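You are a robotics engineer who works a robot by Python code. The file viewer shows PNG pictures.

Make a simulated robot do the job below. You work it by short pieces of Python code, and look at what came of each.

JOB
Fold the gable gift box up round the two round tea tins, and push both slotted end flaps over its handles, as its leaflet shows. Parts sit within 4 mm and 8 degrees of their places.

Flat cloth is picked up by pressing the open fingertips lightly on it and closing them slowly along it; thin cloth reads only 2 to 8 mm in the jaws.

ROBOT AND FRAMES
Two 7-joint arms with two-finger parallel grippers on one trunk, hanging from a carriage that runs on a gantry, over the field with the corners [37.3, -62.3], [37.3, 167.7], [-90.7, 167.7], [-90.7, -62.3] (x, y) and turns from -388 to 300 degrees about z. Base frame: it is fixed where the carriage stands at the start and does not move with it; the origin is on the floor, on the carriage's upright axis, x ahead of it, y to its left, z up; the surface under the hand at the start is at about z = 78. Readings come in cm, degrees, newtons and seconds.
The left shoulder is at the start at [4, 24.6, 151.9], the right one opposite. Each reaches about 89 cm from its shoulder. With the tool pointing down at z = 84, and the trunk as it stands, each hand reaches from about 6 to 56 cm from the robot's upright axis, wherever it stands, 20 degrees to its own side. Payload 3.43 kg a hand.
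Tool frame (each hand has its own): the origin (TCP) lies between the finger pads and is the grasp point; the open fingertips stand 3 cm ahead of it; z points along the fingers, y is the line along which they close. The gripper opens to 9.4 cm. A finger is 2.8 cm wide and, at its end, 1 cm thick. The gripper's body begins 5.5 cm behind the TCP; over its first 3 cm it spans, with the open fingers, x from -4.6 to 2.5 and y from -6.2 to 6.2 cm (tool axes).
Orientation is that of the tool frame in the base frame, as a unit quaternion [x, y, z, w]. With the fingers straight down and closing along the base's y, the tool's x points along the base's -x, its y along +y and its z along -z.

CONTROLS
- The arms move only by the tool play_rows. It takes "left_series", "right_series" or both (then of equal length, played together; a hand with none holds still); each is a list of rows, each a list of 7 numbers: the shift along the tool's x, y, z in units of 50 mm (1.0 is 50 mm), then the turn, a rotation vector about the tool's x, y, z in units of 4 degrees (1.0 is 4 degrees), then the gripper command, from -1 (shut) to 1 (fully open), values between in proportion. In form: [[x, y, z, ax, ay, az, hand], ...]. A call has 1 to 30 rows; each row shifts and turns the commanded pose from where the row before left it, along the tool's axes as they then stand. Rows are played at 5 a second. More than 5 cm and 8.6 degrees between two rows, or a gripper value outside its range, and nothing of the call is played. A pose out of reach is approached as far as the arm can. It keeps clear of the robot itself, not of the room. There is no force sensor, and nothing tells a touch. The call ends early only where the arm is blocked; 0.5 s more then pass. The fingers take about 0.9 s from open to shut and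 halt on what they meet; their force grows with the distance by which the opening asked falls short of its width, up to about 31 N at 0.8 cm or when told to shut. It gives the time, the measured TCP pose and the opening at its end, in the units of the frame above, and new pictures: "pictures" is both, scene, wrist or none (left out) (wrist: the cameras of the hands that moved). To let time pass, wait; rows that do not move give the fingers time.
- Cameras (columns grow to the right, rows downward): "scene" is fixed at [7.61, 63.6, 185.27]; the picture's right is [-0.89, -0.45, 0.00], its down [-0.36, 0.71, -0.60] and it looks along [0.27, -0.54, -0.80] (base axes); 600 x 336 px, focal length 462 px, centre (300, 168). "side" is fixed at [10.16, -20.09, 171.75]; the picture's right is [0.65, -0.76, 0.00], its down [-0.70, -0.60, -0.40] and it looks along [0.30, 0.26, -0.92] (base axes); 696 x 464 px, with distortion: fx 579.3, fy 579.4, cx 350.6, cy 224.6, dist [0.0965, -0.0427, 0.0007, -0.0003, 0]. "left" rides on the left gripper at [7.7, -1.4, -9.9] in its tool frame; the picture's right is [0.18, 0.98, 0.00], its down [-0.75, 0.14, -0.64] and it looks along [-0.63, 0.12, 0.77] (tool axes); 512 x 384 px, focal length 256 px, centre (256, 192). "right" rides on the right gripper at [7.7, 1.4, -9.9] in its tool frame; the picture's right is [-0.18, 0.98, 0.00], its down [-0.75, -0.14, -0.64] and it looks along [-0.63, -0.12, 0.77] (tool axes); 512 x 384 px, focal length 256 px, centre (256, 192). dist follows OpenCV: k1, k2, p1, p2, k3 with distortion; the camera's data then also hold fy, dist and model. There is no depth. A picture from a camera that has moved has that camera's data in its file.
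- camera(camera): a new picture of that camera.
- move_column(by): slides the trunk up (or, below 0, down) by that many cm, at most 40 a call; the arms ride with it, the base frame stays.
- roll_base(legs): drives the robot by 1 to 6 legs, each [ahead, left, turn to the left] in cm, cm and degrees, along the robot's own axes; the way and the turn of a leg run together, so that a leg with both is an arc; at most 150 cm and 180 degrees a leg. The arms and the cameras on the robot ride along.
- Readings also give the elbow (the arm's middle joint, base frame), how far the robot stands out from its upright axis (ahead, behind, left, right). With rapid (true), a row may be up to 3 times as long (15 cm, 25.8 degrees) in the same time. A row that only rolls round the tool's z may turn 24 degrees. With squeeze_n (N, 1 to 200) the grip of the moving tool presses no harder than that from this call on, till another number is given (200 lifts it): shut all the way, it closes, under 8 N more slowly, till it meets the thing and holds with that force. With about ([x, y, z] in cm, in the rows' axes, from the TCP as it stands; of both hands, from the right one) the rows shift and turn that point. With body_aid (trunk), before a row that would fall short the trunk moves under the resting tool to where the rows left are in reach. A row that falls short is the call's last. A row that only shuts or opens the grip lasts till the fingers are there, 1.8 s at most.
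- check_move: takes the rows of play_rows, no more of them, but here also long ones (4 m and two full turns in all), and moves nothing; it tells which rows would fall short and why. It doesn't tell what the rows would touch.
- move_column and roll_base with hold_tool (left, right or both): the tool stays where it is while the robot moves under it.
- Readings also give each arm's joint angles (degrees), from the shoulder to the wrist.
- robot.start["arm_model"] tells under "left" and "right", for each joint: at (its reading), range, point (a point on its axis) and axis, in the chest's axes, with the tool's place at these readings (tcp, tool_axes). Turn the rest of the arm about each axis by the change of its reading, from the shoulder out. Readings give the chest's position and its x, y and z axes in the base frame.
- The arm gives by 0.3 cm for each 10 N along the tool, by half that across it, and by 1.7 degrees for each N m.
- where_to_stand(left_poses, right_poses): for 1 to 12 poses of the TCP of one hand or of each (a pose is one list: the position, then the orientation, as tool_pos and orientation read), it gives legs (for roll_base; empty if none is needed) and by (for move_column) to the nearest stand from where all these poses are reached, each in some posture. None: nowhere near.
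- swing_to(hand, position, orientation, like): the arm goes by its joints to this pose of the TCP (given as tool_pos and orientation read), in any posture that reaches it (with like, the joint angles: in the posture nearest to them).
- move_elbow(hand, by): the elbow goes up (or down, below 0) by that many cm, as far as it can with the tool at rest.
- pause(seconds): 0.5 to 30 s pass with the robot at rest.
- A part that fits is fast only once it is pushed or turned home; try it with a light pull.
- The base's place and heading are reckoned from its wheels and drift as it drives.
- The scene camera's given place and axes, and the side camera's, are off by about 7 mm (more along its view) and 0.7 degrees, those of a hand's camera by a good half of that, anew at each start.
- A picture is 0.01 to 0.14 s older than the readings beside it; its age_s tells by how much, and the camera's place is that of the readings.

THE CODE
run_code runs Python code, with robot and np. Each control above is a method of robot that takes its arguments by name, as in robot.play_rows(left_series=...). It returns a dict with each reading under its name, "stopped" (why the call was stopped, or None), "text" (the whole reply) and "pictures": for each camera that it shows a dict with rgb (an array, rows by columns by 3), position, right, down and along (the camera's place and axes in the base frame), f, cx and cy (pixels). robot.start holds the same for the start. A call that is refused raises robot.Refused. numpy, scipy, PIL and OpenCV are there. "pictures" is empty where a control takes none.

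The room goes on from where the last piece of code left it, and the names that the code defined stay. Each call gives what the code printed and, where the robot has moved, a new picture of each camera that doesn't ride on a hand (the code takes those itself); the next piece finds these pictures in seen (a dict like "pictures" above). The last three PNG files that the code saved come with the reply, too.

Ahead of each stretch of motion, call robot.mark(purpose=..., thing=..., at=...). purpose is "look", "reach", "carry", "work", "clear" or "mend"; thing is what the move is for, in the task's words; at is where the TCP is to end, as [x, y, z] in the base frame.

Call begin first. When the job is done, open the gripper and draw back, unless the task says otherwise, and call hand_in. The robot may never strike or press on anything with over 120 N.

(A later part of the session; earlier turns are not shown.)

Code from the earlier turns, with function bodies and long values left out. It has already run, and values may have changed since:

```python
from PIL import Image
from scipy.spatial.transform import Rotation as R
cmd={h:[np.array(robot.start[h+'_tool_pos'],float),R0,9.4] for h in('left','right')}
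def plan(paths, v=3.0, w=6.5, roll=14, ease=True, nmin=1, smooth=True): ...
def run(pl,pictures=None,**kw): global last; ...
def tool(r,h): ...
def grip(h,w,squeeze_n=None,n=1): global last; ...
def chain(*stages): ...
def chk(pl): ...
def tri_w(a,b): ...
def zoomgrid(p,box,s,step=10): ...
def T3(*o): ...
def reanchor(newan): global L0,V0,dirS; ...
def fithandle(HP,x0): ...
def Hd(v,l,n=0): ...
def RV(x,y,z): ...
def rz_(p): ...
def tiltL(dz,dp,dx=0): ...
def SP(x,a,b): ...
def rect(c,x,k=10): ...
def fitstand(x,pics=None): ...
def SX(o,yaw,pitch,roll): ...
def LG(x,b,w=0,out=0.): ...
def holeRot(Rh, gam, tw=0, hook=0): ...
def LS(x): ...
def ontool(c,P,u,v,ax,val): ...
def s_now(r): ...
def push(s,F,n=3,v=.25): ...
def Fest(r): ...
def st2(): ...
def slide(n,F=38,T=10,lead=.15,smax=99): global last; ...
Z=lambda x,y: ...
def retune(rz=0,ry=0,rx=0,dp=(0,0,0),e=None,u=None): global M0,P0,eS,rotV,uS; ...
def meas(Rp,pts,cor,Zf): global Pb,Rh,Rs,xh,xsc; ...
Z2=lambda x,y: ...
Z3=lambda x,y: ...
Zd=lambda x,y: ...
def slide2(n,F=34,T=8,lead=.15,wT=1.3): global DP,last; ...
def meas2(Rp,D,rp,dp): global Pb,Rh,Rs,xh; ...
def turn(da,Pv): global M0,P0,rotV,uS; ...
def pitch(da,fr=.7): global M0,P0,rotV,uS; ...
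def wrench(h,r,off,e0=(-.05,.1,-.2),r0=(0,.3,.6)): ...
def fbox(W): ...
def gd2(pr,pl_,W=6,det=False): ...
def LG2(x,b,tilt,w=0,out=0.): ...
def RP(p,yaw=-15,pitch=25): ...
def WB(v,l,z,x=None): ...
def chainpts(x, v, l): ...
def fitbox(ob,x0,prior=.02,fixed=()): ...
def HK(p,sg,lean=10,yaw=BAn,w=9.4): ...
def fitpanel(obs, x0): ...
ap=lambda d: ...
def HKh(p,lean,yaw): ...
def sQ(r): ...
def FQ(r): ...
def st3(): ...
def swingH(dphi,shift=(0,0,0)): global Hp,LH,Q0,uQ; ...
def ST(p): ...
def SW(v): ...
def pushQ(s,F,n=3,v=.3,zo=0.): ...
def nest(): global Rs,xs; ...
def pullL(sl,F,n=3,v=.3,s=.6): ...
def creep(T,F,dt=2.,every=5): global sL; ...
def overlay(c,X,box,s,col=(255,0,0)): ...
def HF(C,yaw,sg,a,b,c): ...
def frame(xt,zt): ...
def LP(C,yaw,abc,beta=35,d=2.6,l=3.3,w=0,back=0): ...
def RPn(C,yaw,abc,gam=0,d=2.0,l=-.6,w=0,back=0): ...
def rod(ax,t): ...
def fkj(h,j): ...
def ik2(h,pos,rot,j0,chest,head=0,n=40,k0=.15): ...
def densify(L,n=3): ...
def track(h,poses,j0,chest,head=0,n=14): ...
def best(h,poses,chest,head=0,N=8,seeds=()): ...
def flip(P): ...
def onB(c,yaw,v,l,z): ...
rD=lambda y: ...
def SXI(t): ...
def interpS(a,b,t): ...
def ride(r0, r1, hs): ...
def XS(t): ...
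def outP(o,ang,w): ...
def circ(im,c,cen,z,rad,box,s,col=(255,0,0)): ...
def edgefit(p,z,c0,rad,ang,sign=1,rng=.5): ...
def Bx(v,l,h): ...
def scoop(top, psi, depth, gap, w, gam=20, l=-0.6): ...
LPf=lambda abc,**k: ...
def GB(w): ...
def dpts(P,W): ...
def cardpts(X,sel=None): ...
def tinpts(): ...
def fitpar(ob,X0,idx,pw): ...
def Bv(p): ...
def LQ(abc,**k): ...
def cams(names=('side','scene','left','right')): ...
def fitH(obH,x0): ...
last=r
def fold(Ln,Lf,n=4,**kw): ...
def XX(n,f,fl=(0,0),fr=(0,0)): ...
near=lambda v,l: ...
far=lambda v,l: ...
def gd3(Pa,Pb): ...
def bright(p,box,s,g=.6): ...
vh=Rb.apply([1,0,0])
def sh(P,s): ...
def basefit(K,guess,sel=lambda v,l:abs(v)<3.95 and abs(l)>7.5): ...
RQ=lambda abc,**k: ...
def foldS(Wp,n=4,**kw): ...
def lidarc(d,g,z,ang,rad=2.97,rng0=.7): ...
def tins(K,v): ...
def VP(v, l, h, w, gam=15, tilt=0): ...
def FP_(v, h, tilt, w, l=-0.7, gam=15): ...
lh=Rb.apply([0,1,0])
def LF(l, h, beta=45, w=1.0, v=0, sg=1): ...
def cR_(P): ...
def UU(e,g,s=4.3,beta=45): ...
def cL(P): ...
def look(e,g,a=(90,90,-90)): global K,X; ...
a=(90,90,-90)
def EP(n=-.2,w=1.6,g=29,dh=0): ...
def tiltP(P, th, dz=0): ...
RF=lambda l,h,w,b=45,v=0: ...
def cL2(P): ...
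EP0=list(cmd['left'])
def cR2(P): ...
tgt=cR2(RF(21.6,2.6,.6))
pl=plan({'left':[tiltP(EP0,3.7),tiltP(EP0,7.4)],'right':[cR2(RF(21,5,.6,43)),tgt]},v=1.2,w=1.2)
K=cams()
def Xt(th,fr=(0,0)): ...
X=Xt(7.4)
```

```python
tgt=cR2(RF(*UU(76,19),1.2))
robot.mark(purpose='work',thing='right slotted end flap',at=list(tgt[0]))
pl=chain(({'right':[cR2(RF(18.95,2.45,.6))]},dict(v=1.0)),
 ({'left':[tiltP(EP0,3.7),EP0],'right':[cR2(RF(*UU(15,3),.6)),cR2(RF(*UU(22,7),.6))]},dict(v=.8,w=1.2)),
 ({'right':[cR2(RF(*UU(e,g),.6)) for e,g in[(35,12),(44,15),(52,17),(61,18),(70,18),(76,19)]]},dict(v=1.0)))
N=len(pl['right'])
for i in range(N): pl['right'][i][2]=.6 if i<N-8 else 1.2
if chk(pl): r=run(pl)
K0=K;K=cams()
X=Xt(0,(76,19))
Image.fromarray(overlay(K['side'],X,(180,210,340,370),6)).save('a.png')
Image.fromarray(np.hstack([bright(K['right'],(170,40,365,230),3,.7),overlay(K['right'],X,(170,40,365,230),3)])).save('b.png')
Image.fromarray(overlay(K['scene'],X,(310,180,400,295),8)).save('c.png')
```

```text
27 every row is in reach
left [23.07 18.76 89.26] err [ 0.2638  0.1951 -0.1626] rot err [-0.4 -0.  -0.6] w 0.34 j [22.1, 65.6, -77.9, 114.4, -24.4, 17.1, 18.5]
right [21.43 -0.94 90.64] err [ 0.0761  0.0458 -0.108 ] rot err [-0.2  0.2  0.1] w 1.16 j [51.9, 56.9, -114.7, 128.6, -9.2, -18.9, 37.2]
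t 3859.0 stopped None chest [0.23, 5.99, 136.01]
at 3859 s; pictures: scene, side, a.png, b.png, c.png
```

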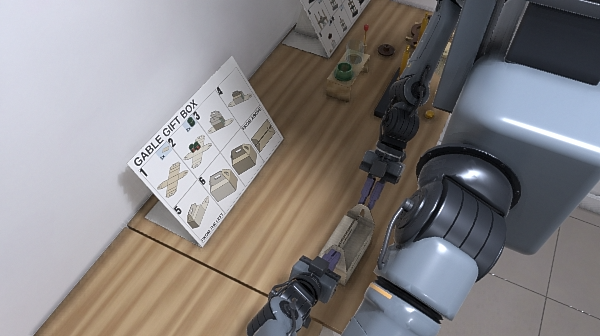

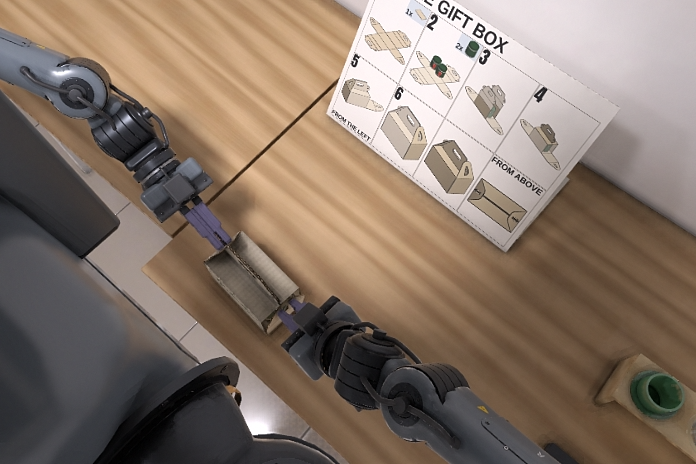

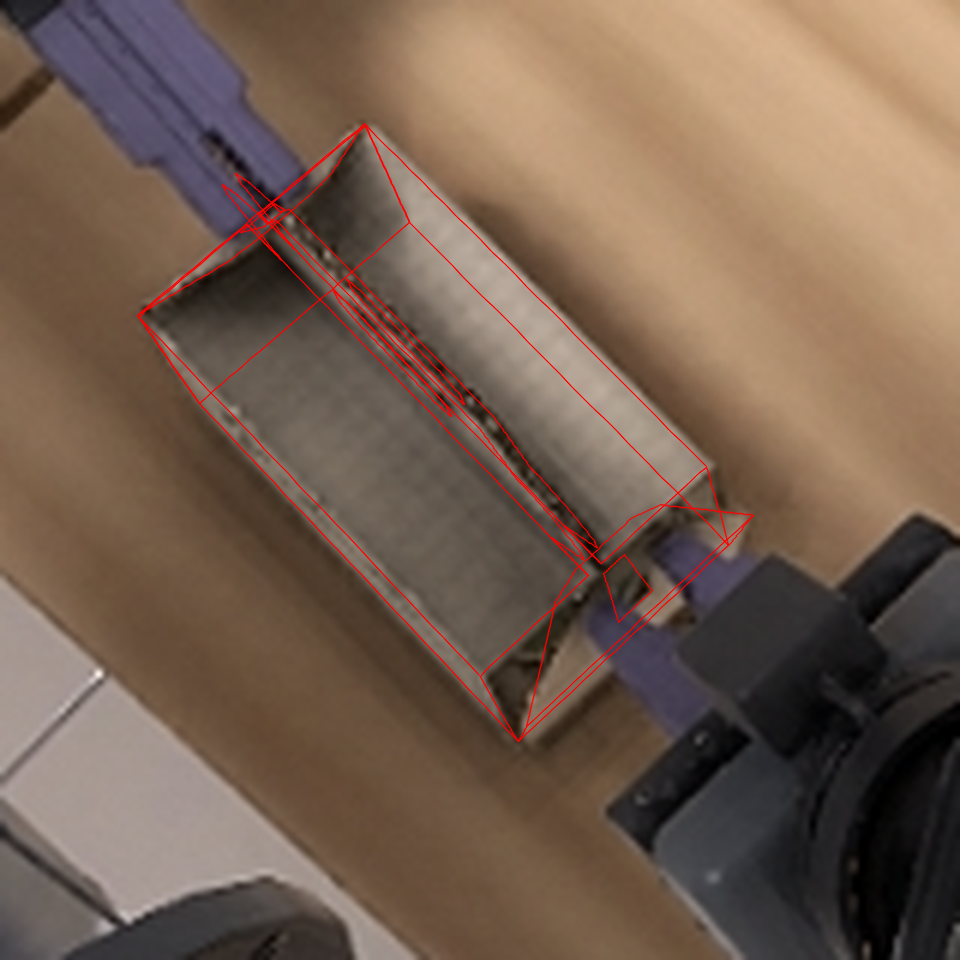

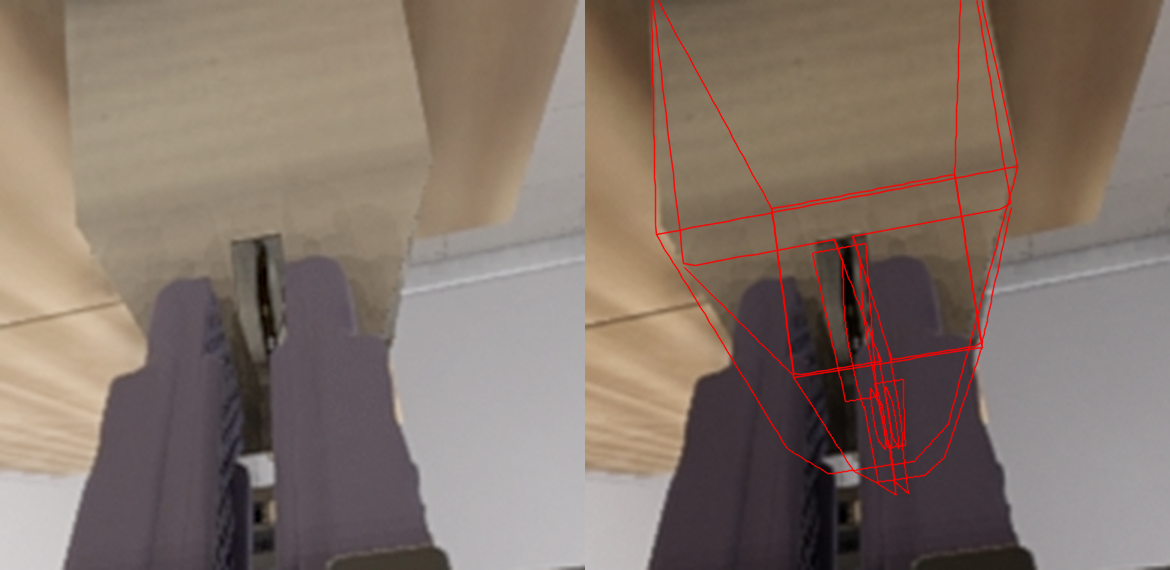

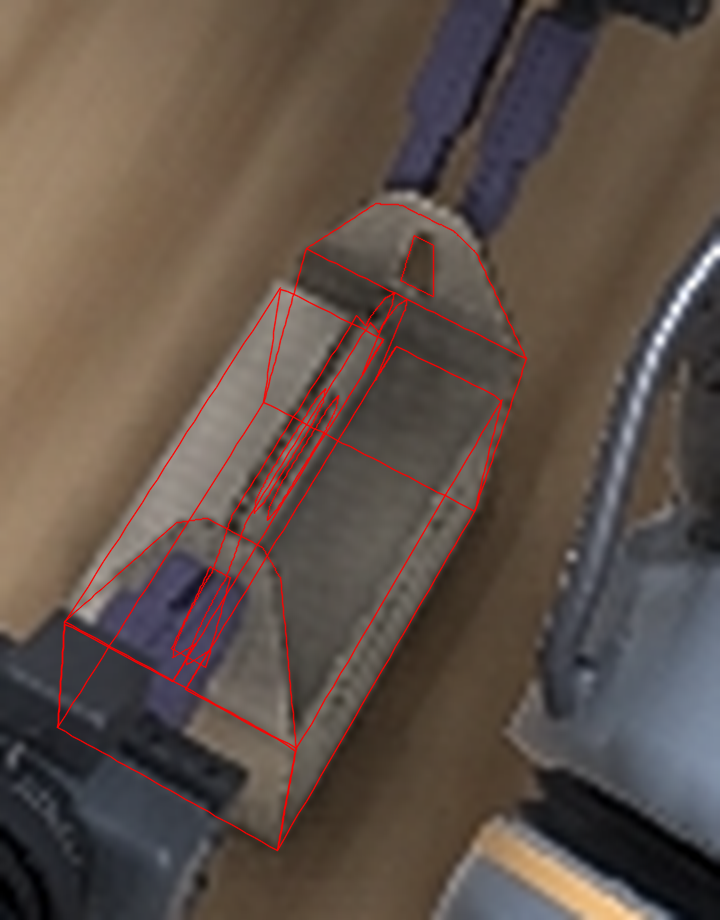

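```python
def dn(P,d): return [P[0]-[0,0,d],P[1],P[2]]
tgt=cR2(RF(*UU(90,27),1.2))
robot.mark(purpose='work',thing='right slotted end flap',at=list(tgt[0]))
pl=chain(({'right':[cR2(RF(*UU(e,g),1.2)) for e,g in[(79,20),(84,22),(88,23),(90,27)]],'left':[EP0,EP0,dn(EP0,.05),dn(EP0,.1)]},dict(v=.5)))
r=run(pl)
print(Bv(tool(last,'left')[0]),Bv(tool(last,'right')[0]))
K0=K;K=cams()
X=Xt(0,(90,27))
Image.fromarray(np.hstack([bright(K['side'],(190,215,320,355),4.5,.8),overlay(K['side'],X,(190,215,320,355),4.5)])).save('a.png')
Image.fromarray(np.hstack([bright(K['right'],(170,40,365,230),3,.7),overlay(K['right'],X,(170,40,365,230),3)])).save('b.png')
Image.fromarray(np.hstack([bright(K['scene'],(315,190,390,290),8,.8),overlay(K['scene'],X,(315,190,390,290),8)])).save('c.png')
```

```text
left [23.08 18.76 89.26] err [ 0.2738  0.1951 -0.0626] rot err [-0.4 -0.1 -0.4] w 0.34 j [22.1, 65.7, -77.9, 114.4, -24.4, 17.1, 18.5]
right [21.67  2.27 90.38] err [ 0.0494 -0.0944 -0.1772] rot err [-0.2  0.2  0.1] w 1.17 j [50.9, 51.2, -112.9, 127.0, -9.9, -22.5, 40.1]
t 3861.1 stopped None chest [0.24, 5.97, 136.02]
[ 0.0944  8.1889 11.04  ] [-0.003 -8.361 12.16 ]
at 3861 s; pictures: scene, side, a.png, b.png, c.png
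```

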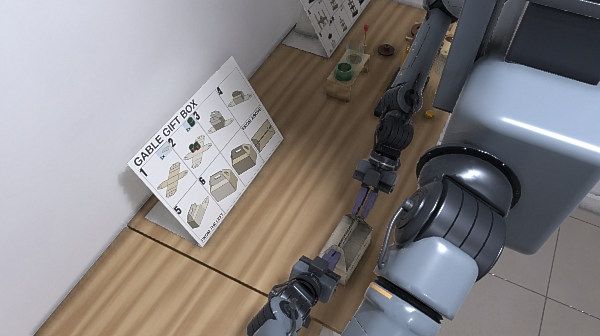

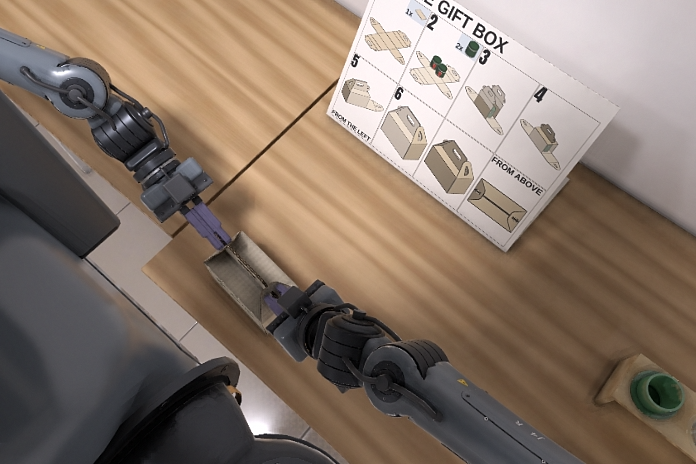

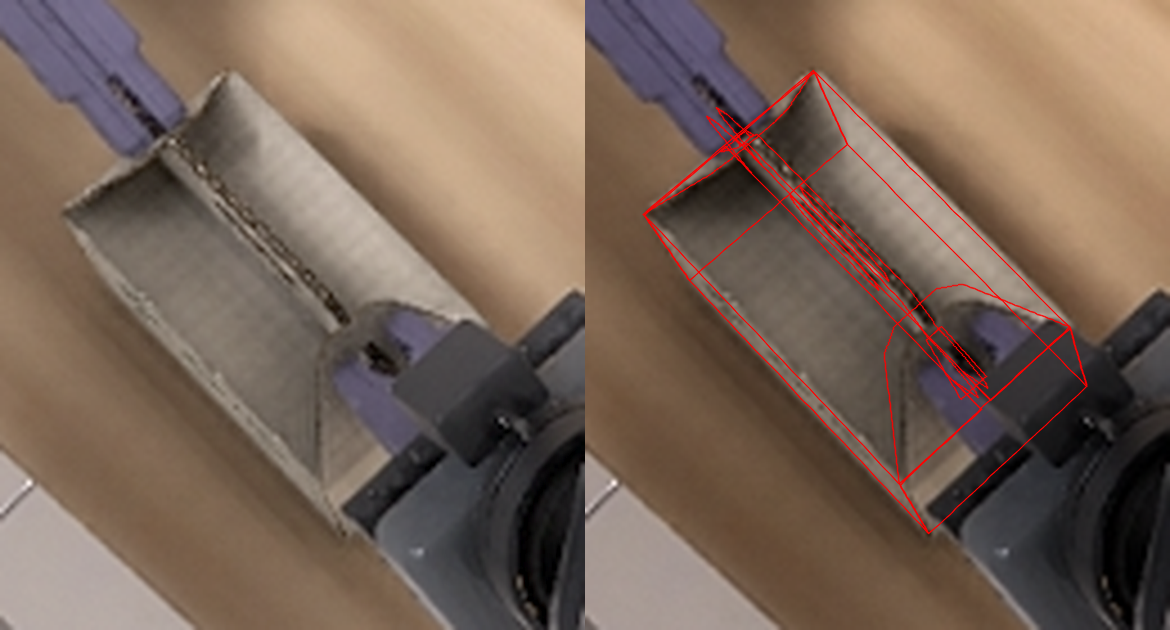

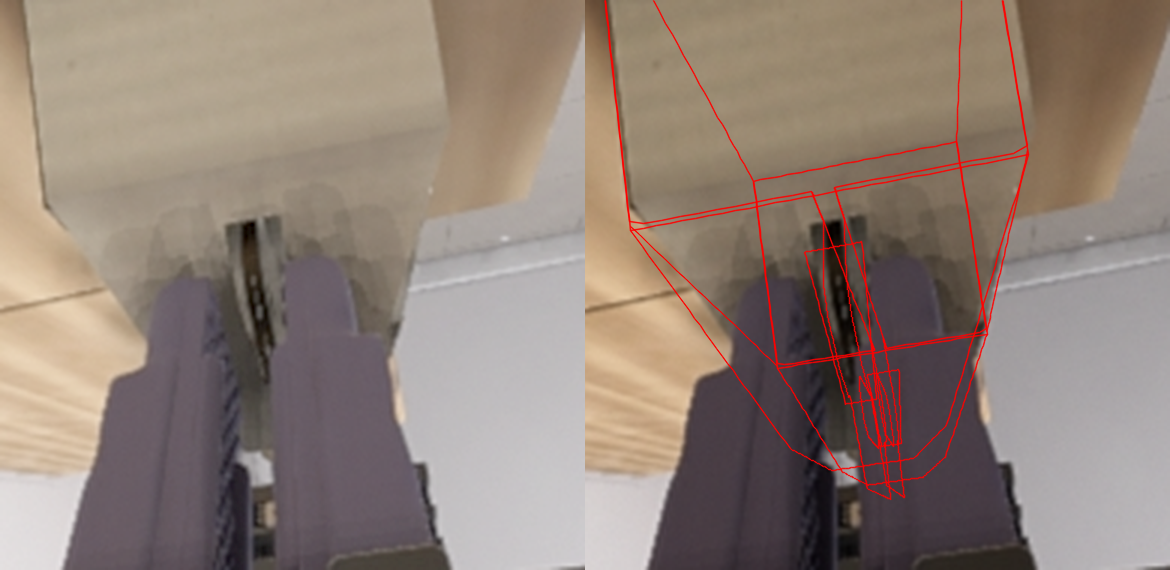

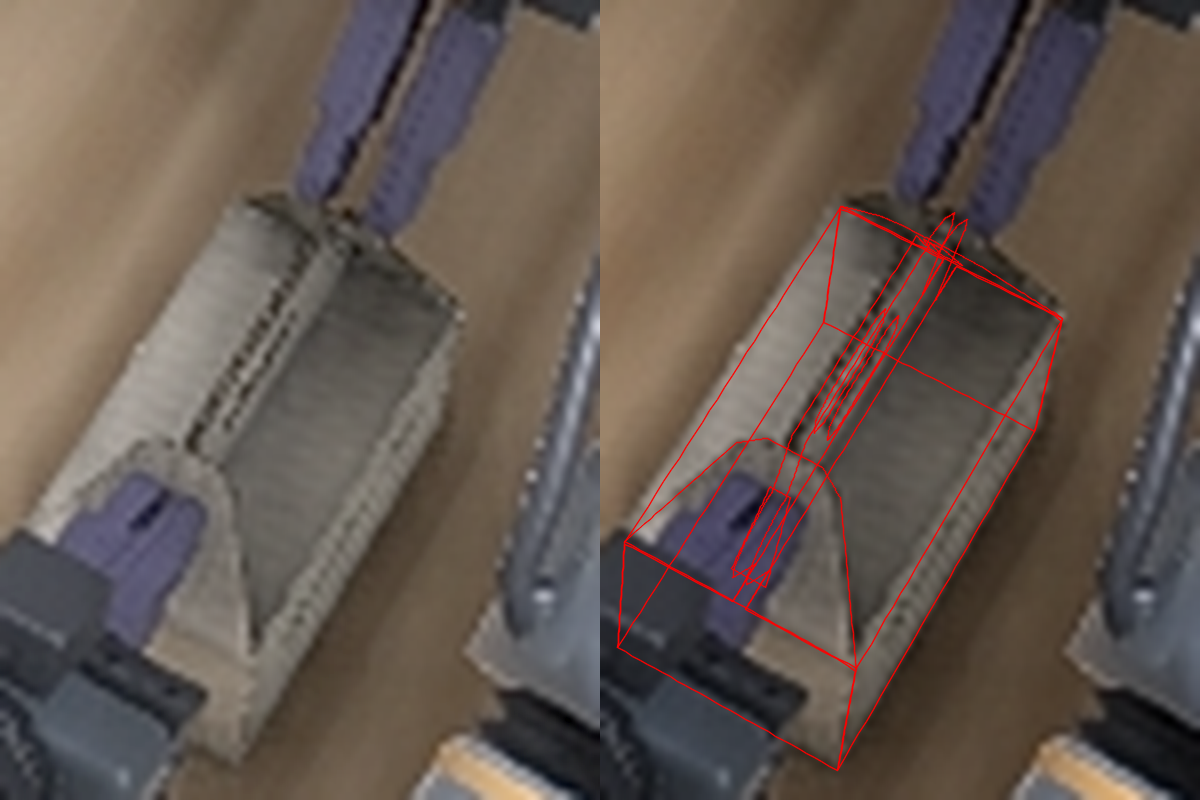

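```python
tgt=cR2(RF(*UU(90,35.5),1.2))
robot.mark(purpose='work',thing='right slotted end flap',at=list(tgt[0]))
pl=chain(({'left':[dn(EP0,.5)]},dict(nmin=2)),({'right':[tgt]},dict(nmin=4)))
r=run(pl)
print(Bv(tool(last,'left')[0]),Bv(tool(last,'right')[0]))
K0=K;K=cams()
X=Xt(0,(90,29))
Image.fromarray(np.hstack([bright(K['side'],(190,215,320,355),4.5,.8),overlay(K['side'],X,(190,215,320,355),4.5)])).save('a.png')
Image.fromarray(np.hstack([bright(k['right'],(170,40,365,230),3,.7) for k in(K0,K)])).save('b.png')
Image.fromarray(np.hstack([bright(K['scene'],(315,190,390,290),8,.8),overlay(K['scene'],X,(315,190,390,290),8)])).save('c.png')
```

```text
left [23.12 18.82 89.45] err [0.3138 0.2551 0.5274] rot err [-0.7 -0.1 -0.6] w 0.34 j [22.1, 65.5, -77.9, 114.0, -24.5, 17.6, 18.3]
right [21.77  2.56 90.31] err [ 0.1055 -0.3568  0.0682] rot err [-0.1  0.1  0.1] w 1.16 j [50.6, 50.3, -112.7, 126.3, -9.8, -22.7, 40.3]
t 3862.4 stopped None chest [0.24, 5.98, 136.02]
[ 0.1295  8.2519 11.23  ] [ 0.0736 -8.064  12.09  ]
at 3862 s; pictures: scene, side, a.png, b.png, c.png
```

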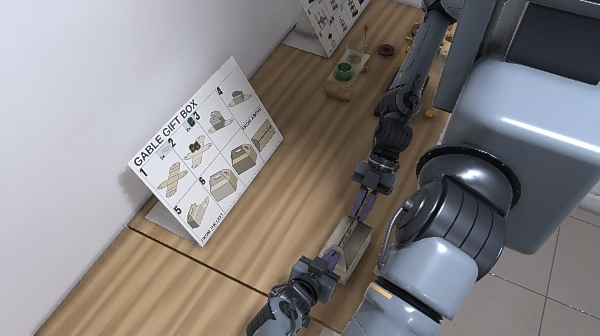

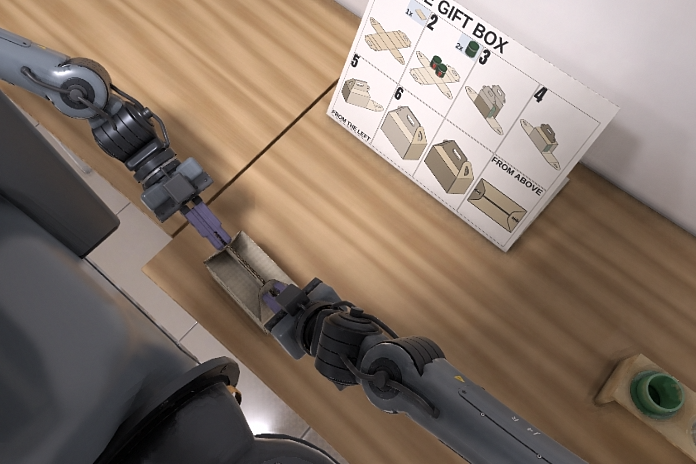

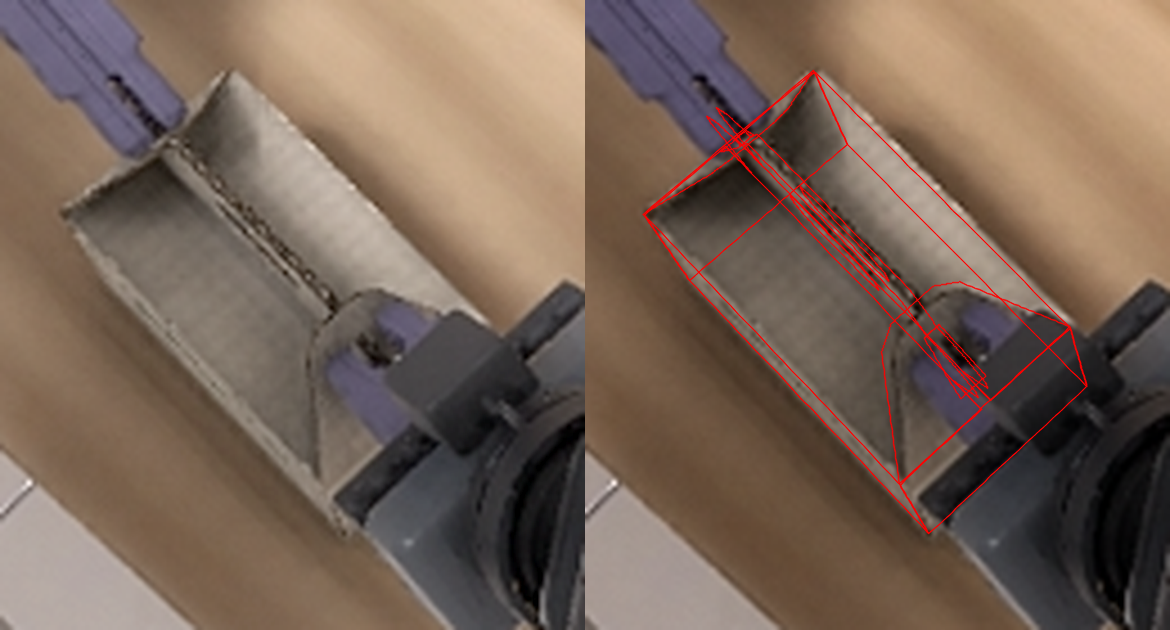

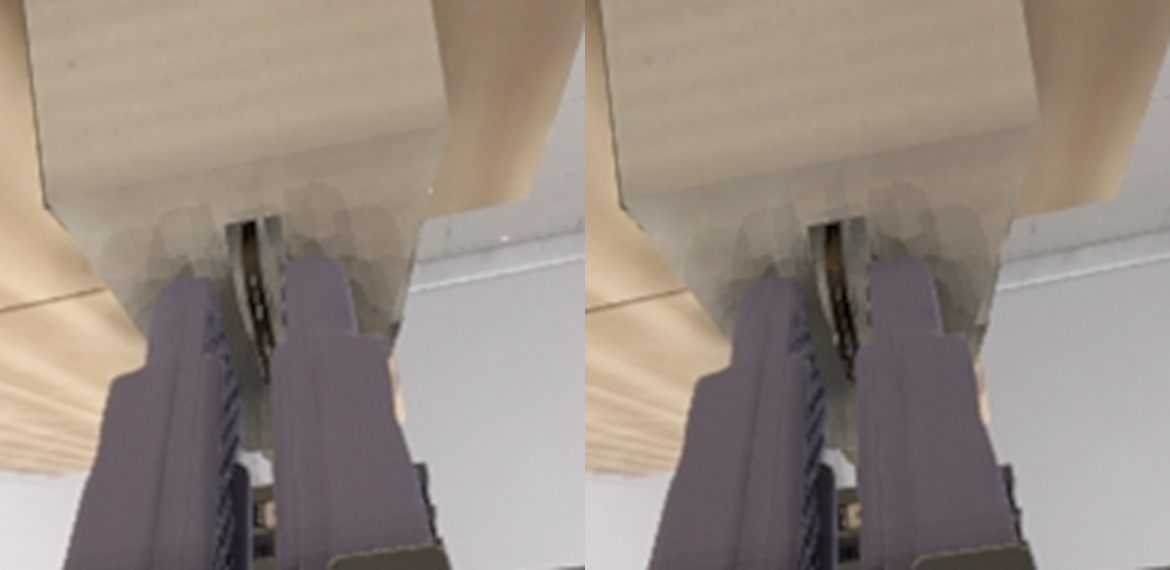

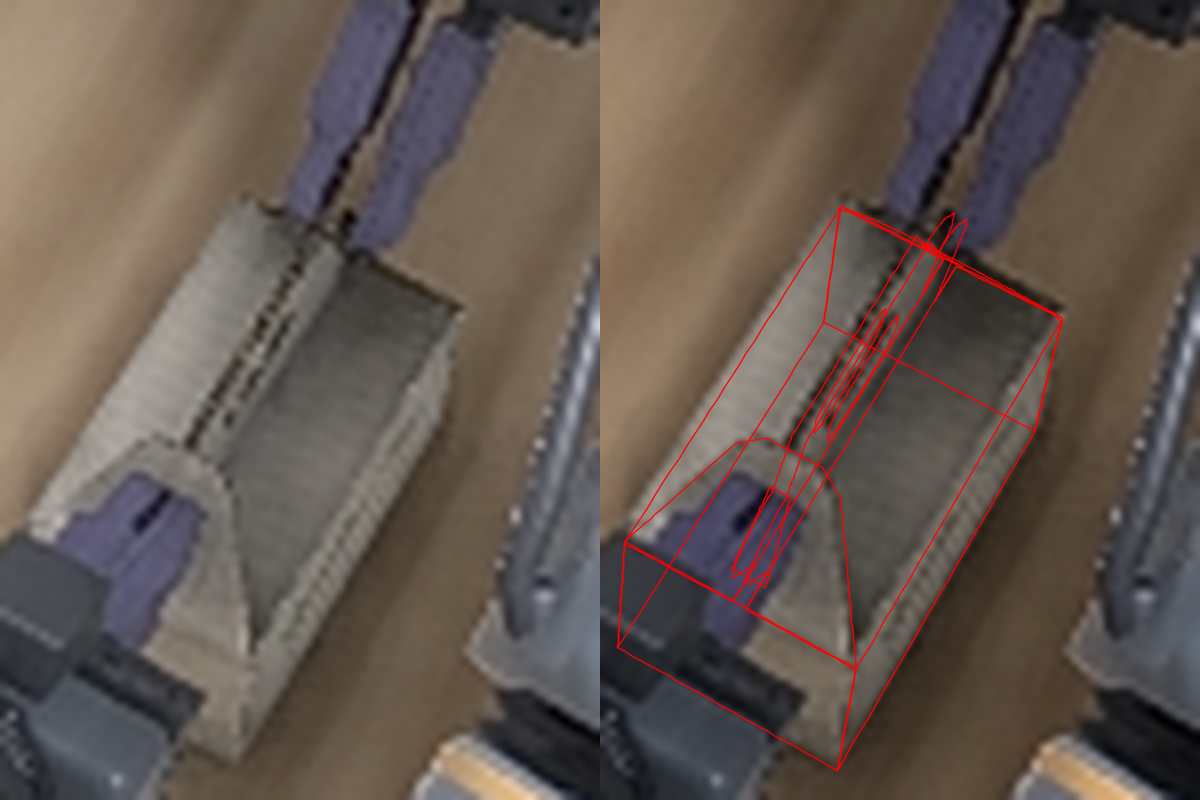

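```python
tgt=cR2(RF(*(UU(90,31)+[1.4,1.0]),1.2))
robot.mark(purpose='clear',thing='right slotted end flap',at=list(tgt[0]))
pl=chain(({'left':[dn(EP0,-.05)],'right':[cR2(RF(*UU(90,34),1.2))]},dict(nmin=2)),({'right':[tgt]},dict(nmin=4)))
r=run(pl)
print(Bv(tool(last,'left')[0]),Bv(tool(last,'right')[0]))
K0=K;K=cams()
X=Xt(0,(90,29))
Image.fromarray(np.hstack([bright(k['side'],(190,215,320,355),4.5,.8) for k in(K0,K)])).save('a.png')
Image.fromarray(np.hstack([bright(k['right'],(170,40,365,230),3,.7) for k in(K0,K)])).save('b.png')
Image.fromarray(np.hstack([bright(K['scene'],(315,190,390,290),8,.8),overlay(K['scene'],X,(315,190,390,290),8)])).save('c.png')
```

```text
left [23.06 18.51 89.41] err [ 0.2538 -0.0549 -0.0626] rot err [-0.4 -0.1 -0.2] w 0.34 j [22.1, 65.6, -77.8, 114.8, -24.5, 16.4, 18.8]
right [21.66  1.18 91.45] err [ 0.1294 -0.0546  0.031 ] rot err [-0.2 -0.  -0. ] w 1.16 j [52.3, 53.4, -113.6, 128.9, -10.2, -22.0, 40.1]
t 3864.0 stopped None chest [0.31, 5.75, 136.03]
[ 0.0943  7.9381 11.19  ] [ 0.0735 -9.4484 13.23  ]
at 3864 s; pictures: scene, side, a.png, b.png, c.png
```

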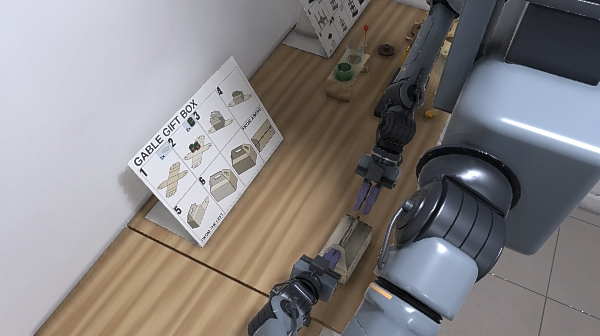

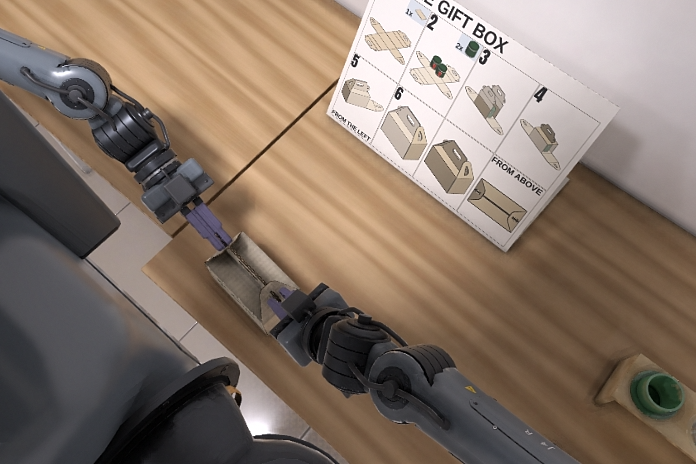

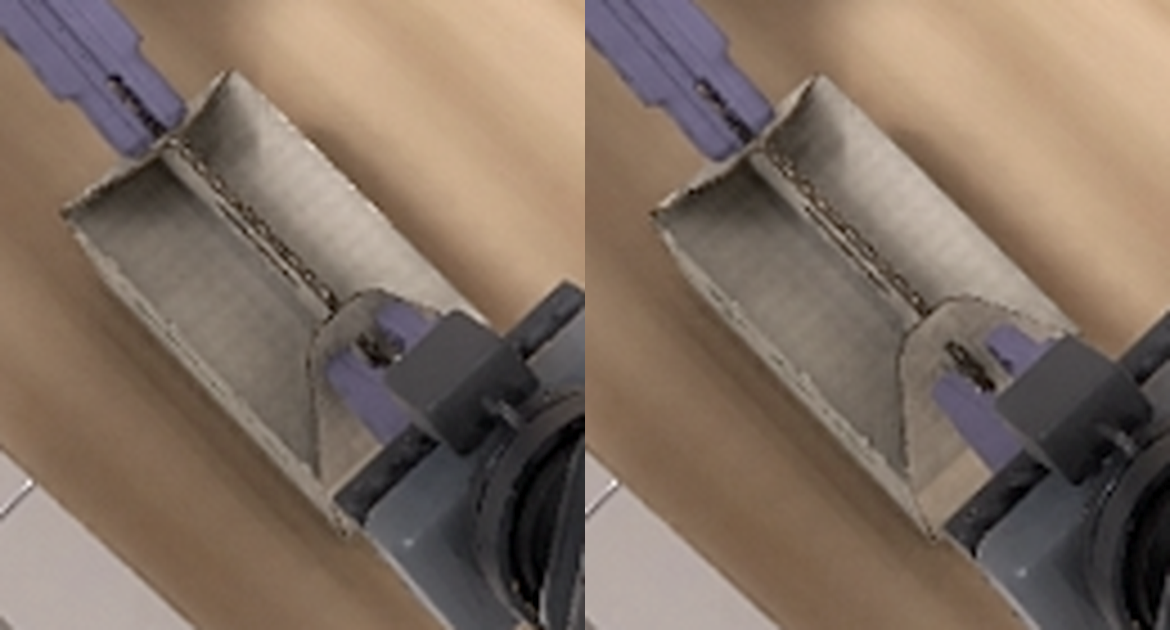

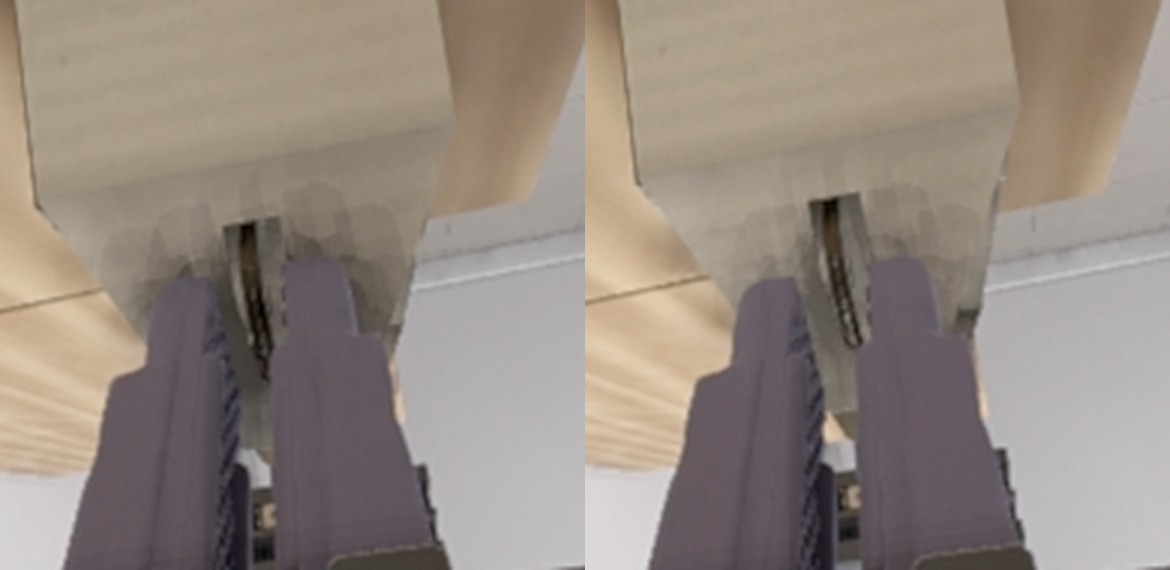

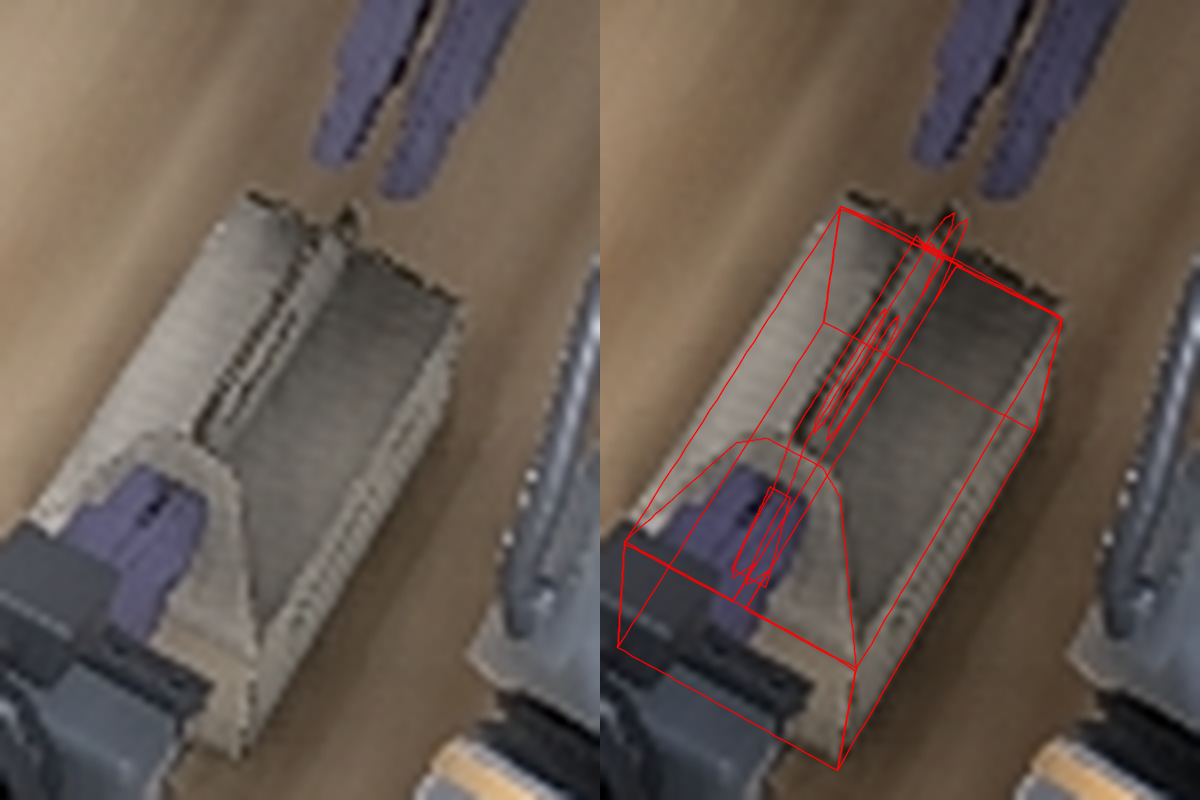

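```python
def Xs(dl,fl,fr,dv=0):
    X=XX(a,a,fl,fr);X[:3]+=dl*lh+dv*vh;return X
X=Xs(-.28,(90,29),(90,29),.08)
Image.fromarray(np.hstack([bright(K['side'],(245,260,310,345),9,.8),overlay(K['side'],X,(245,260,310,345),9)])).save('a.png')
Image.fromarray(np.hstack([bright(K['scene'],(338,205,380,245),14,.8),overlay(K['scene'],X,(338,205,380,245),14)])).save('b.png')
Image.fromarray(np.hstack([bright(K['side'],(198,222,263,287),9,.8),overlay(K['side'],X,(198,222,263,287),9)])).save('c.png')
```

```text
at 3864 s; pictures: a.png, b.png, c.png
```

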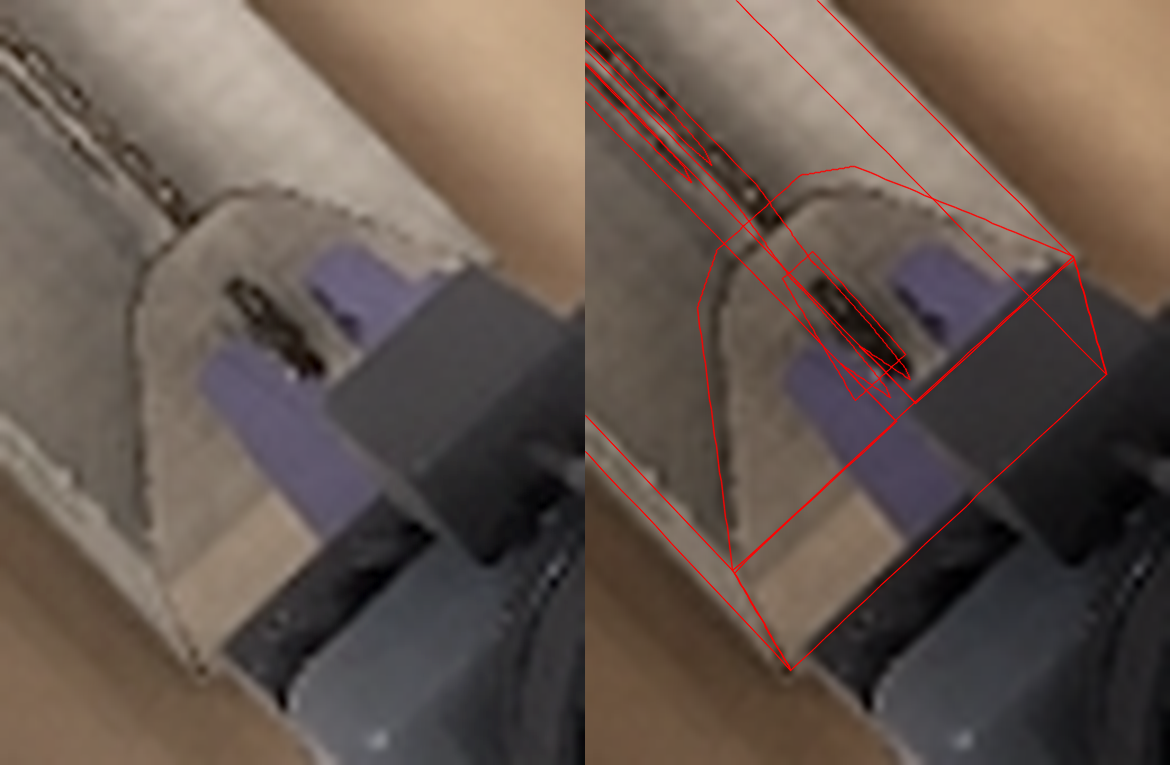

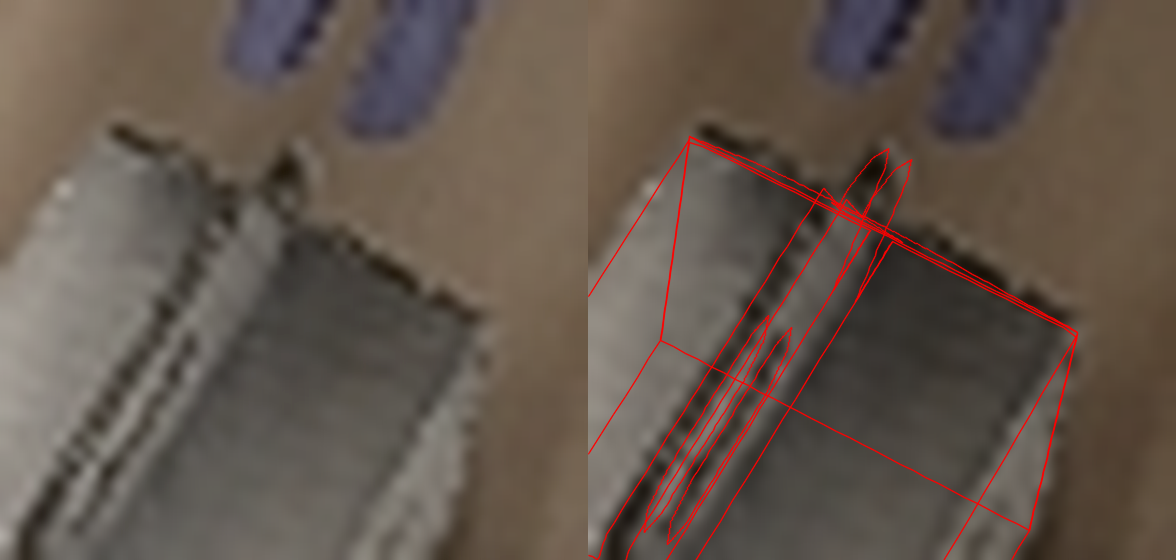

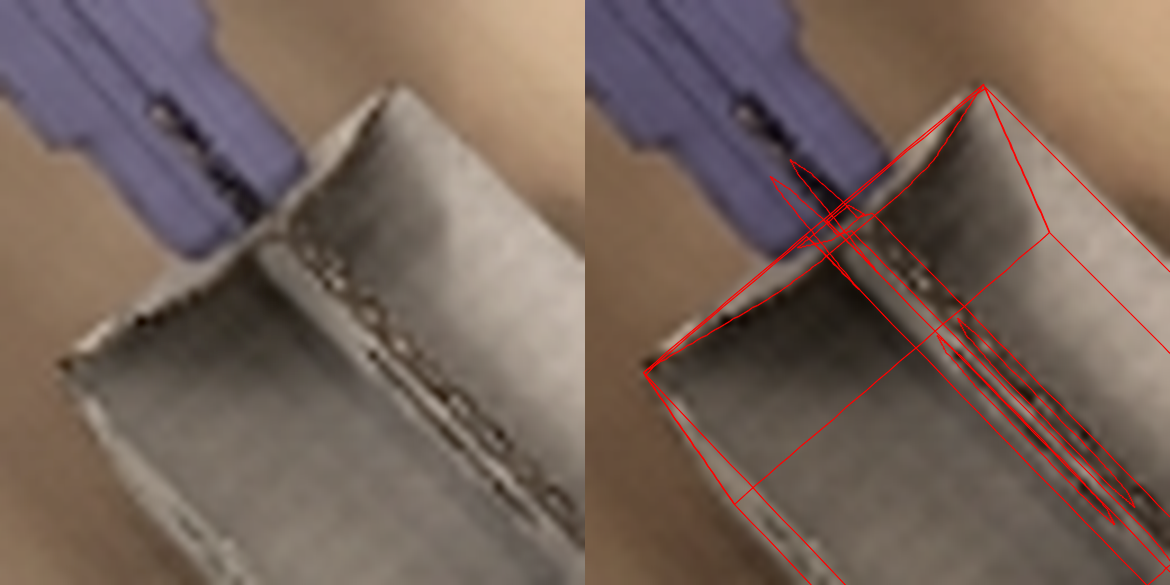

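```python
tgt=cR2(RF(*UU(90,37),1.2))
robot.mark(purpose='work',thing='right slotted end flap',at=list(tgt[0]))
Lo=[EP0[0],EP0[1],1.2]
pl=chain(({'right':[cR2(RF(*UU(90,29),1.2))]},dict(nmin=3)),({'left':[Lo]},dict(nmin=4)),({'right':[tgt]},dict(nmin=4)))
for i in range(3,len(pl['left'])): pl['left'][i]=list(pl['left'][i]);pl['left'][i][2]=1.2
r=run(pl)
print(Bv(tool(last,'left')[0]),Bv(tool(last,'right')[0]))
K0=K;K=cams()
Image.fromarray(np.hstack([bright(k['side'],(190,215,320,355),4.5,.8) for k in(K0,K)])).save('a.png')
Image.fromarray(np.hstack([bright(k['scene'],(315,190,390,290),8,.8) for k in(K0,K)])).save('b.png')
Image.fromarray(np.hstack([bright(K[k],(170,40,365,230),3,.7) for k in('left','right')])).save('c.png')
```

```text
left [23.06 18.56 89.4 ] err [ 0.2538 -0.0049 -0.0226] rot err [-0.3 -0.1 -0.2] w 1.21 j [22.0, 65.7, -77.8, 114.8, -24.5, 16.5, 18.7]
right [21.83  2.56 90.38] err [ 0.1581 -0.4491  0.2023] rot err [0.2 0.  0.1] w 1.17 j [50.9, 50.4, -113.0, 126.7, -9.5, -22.6, 40.3]
t 3866.8 stopped None chest [0.31, 5.7, 136.04]
[ 0.0903  7.9879 11.18  ] [ 0.1335 -8.0592 12.16  ]
at 3867 s; pictures: scene, side, a.png, b.png, c.png
```

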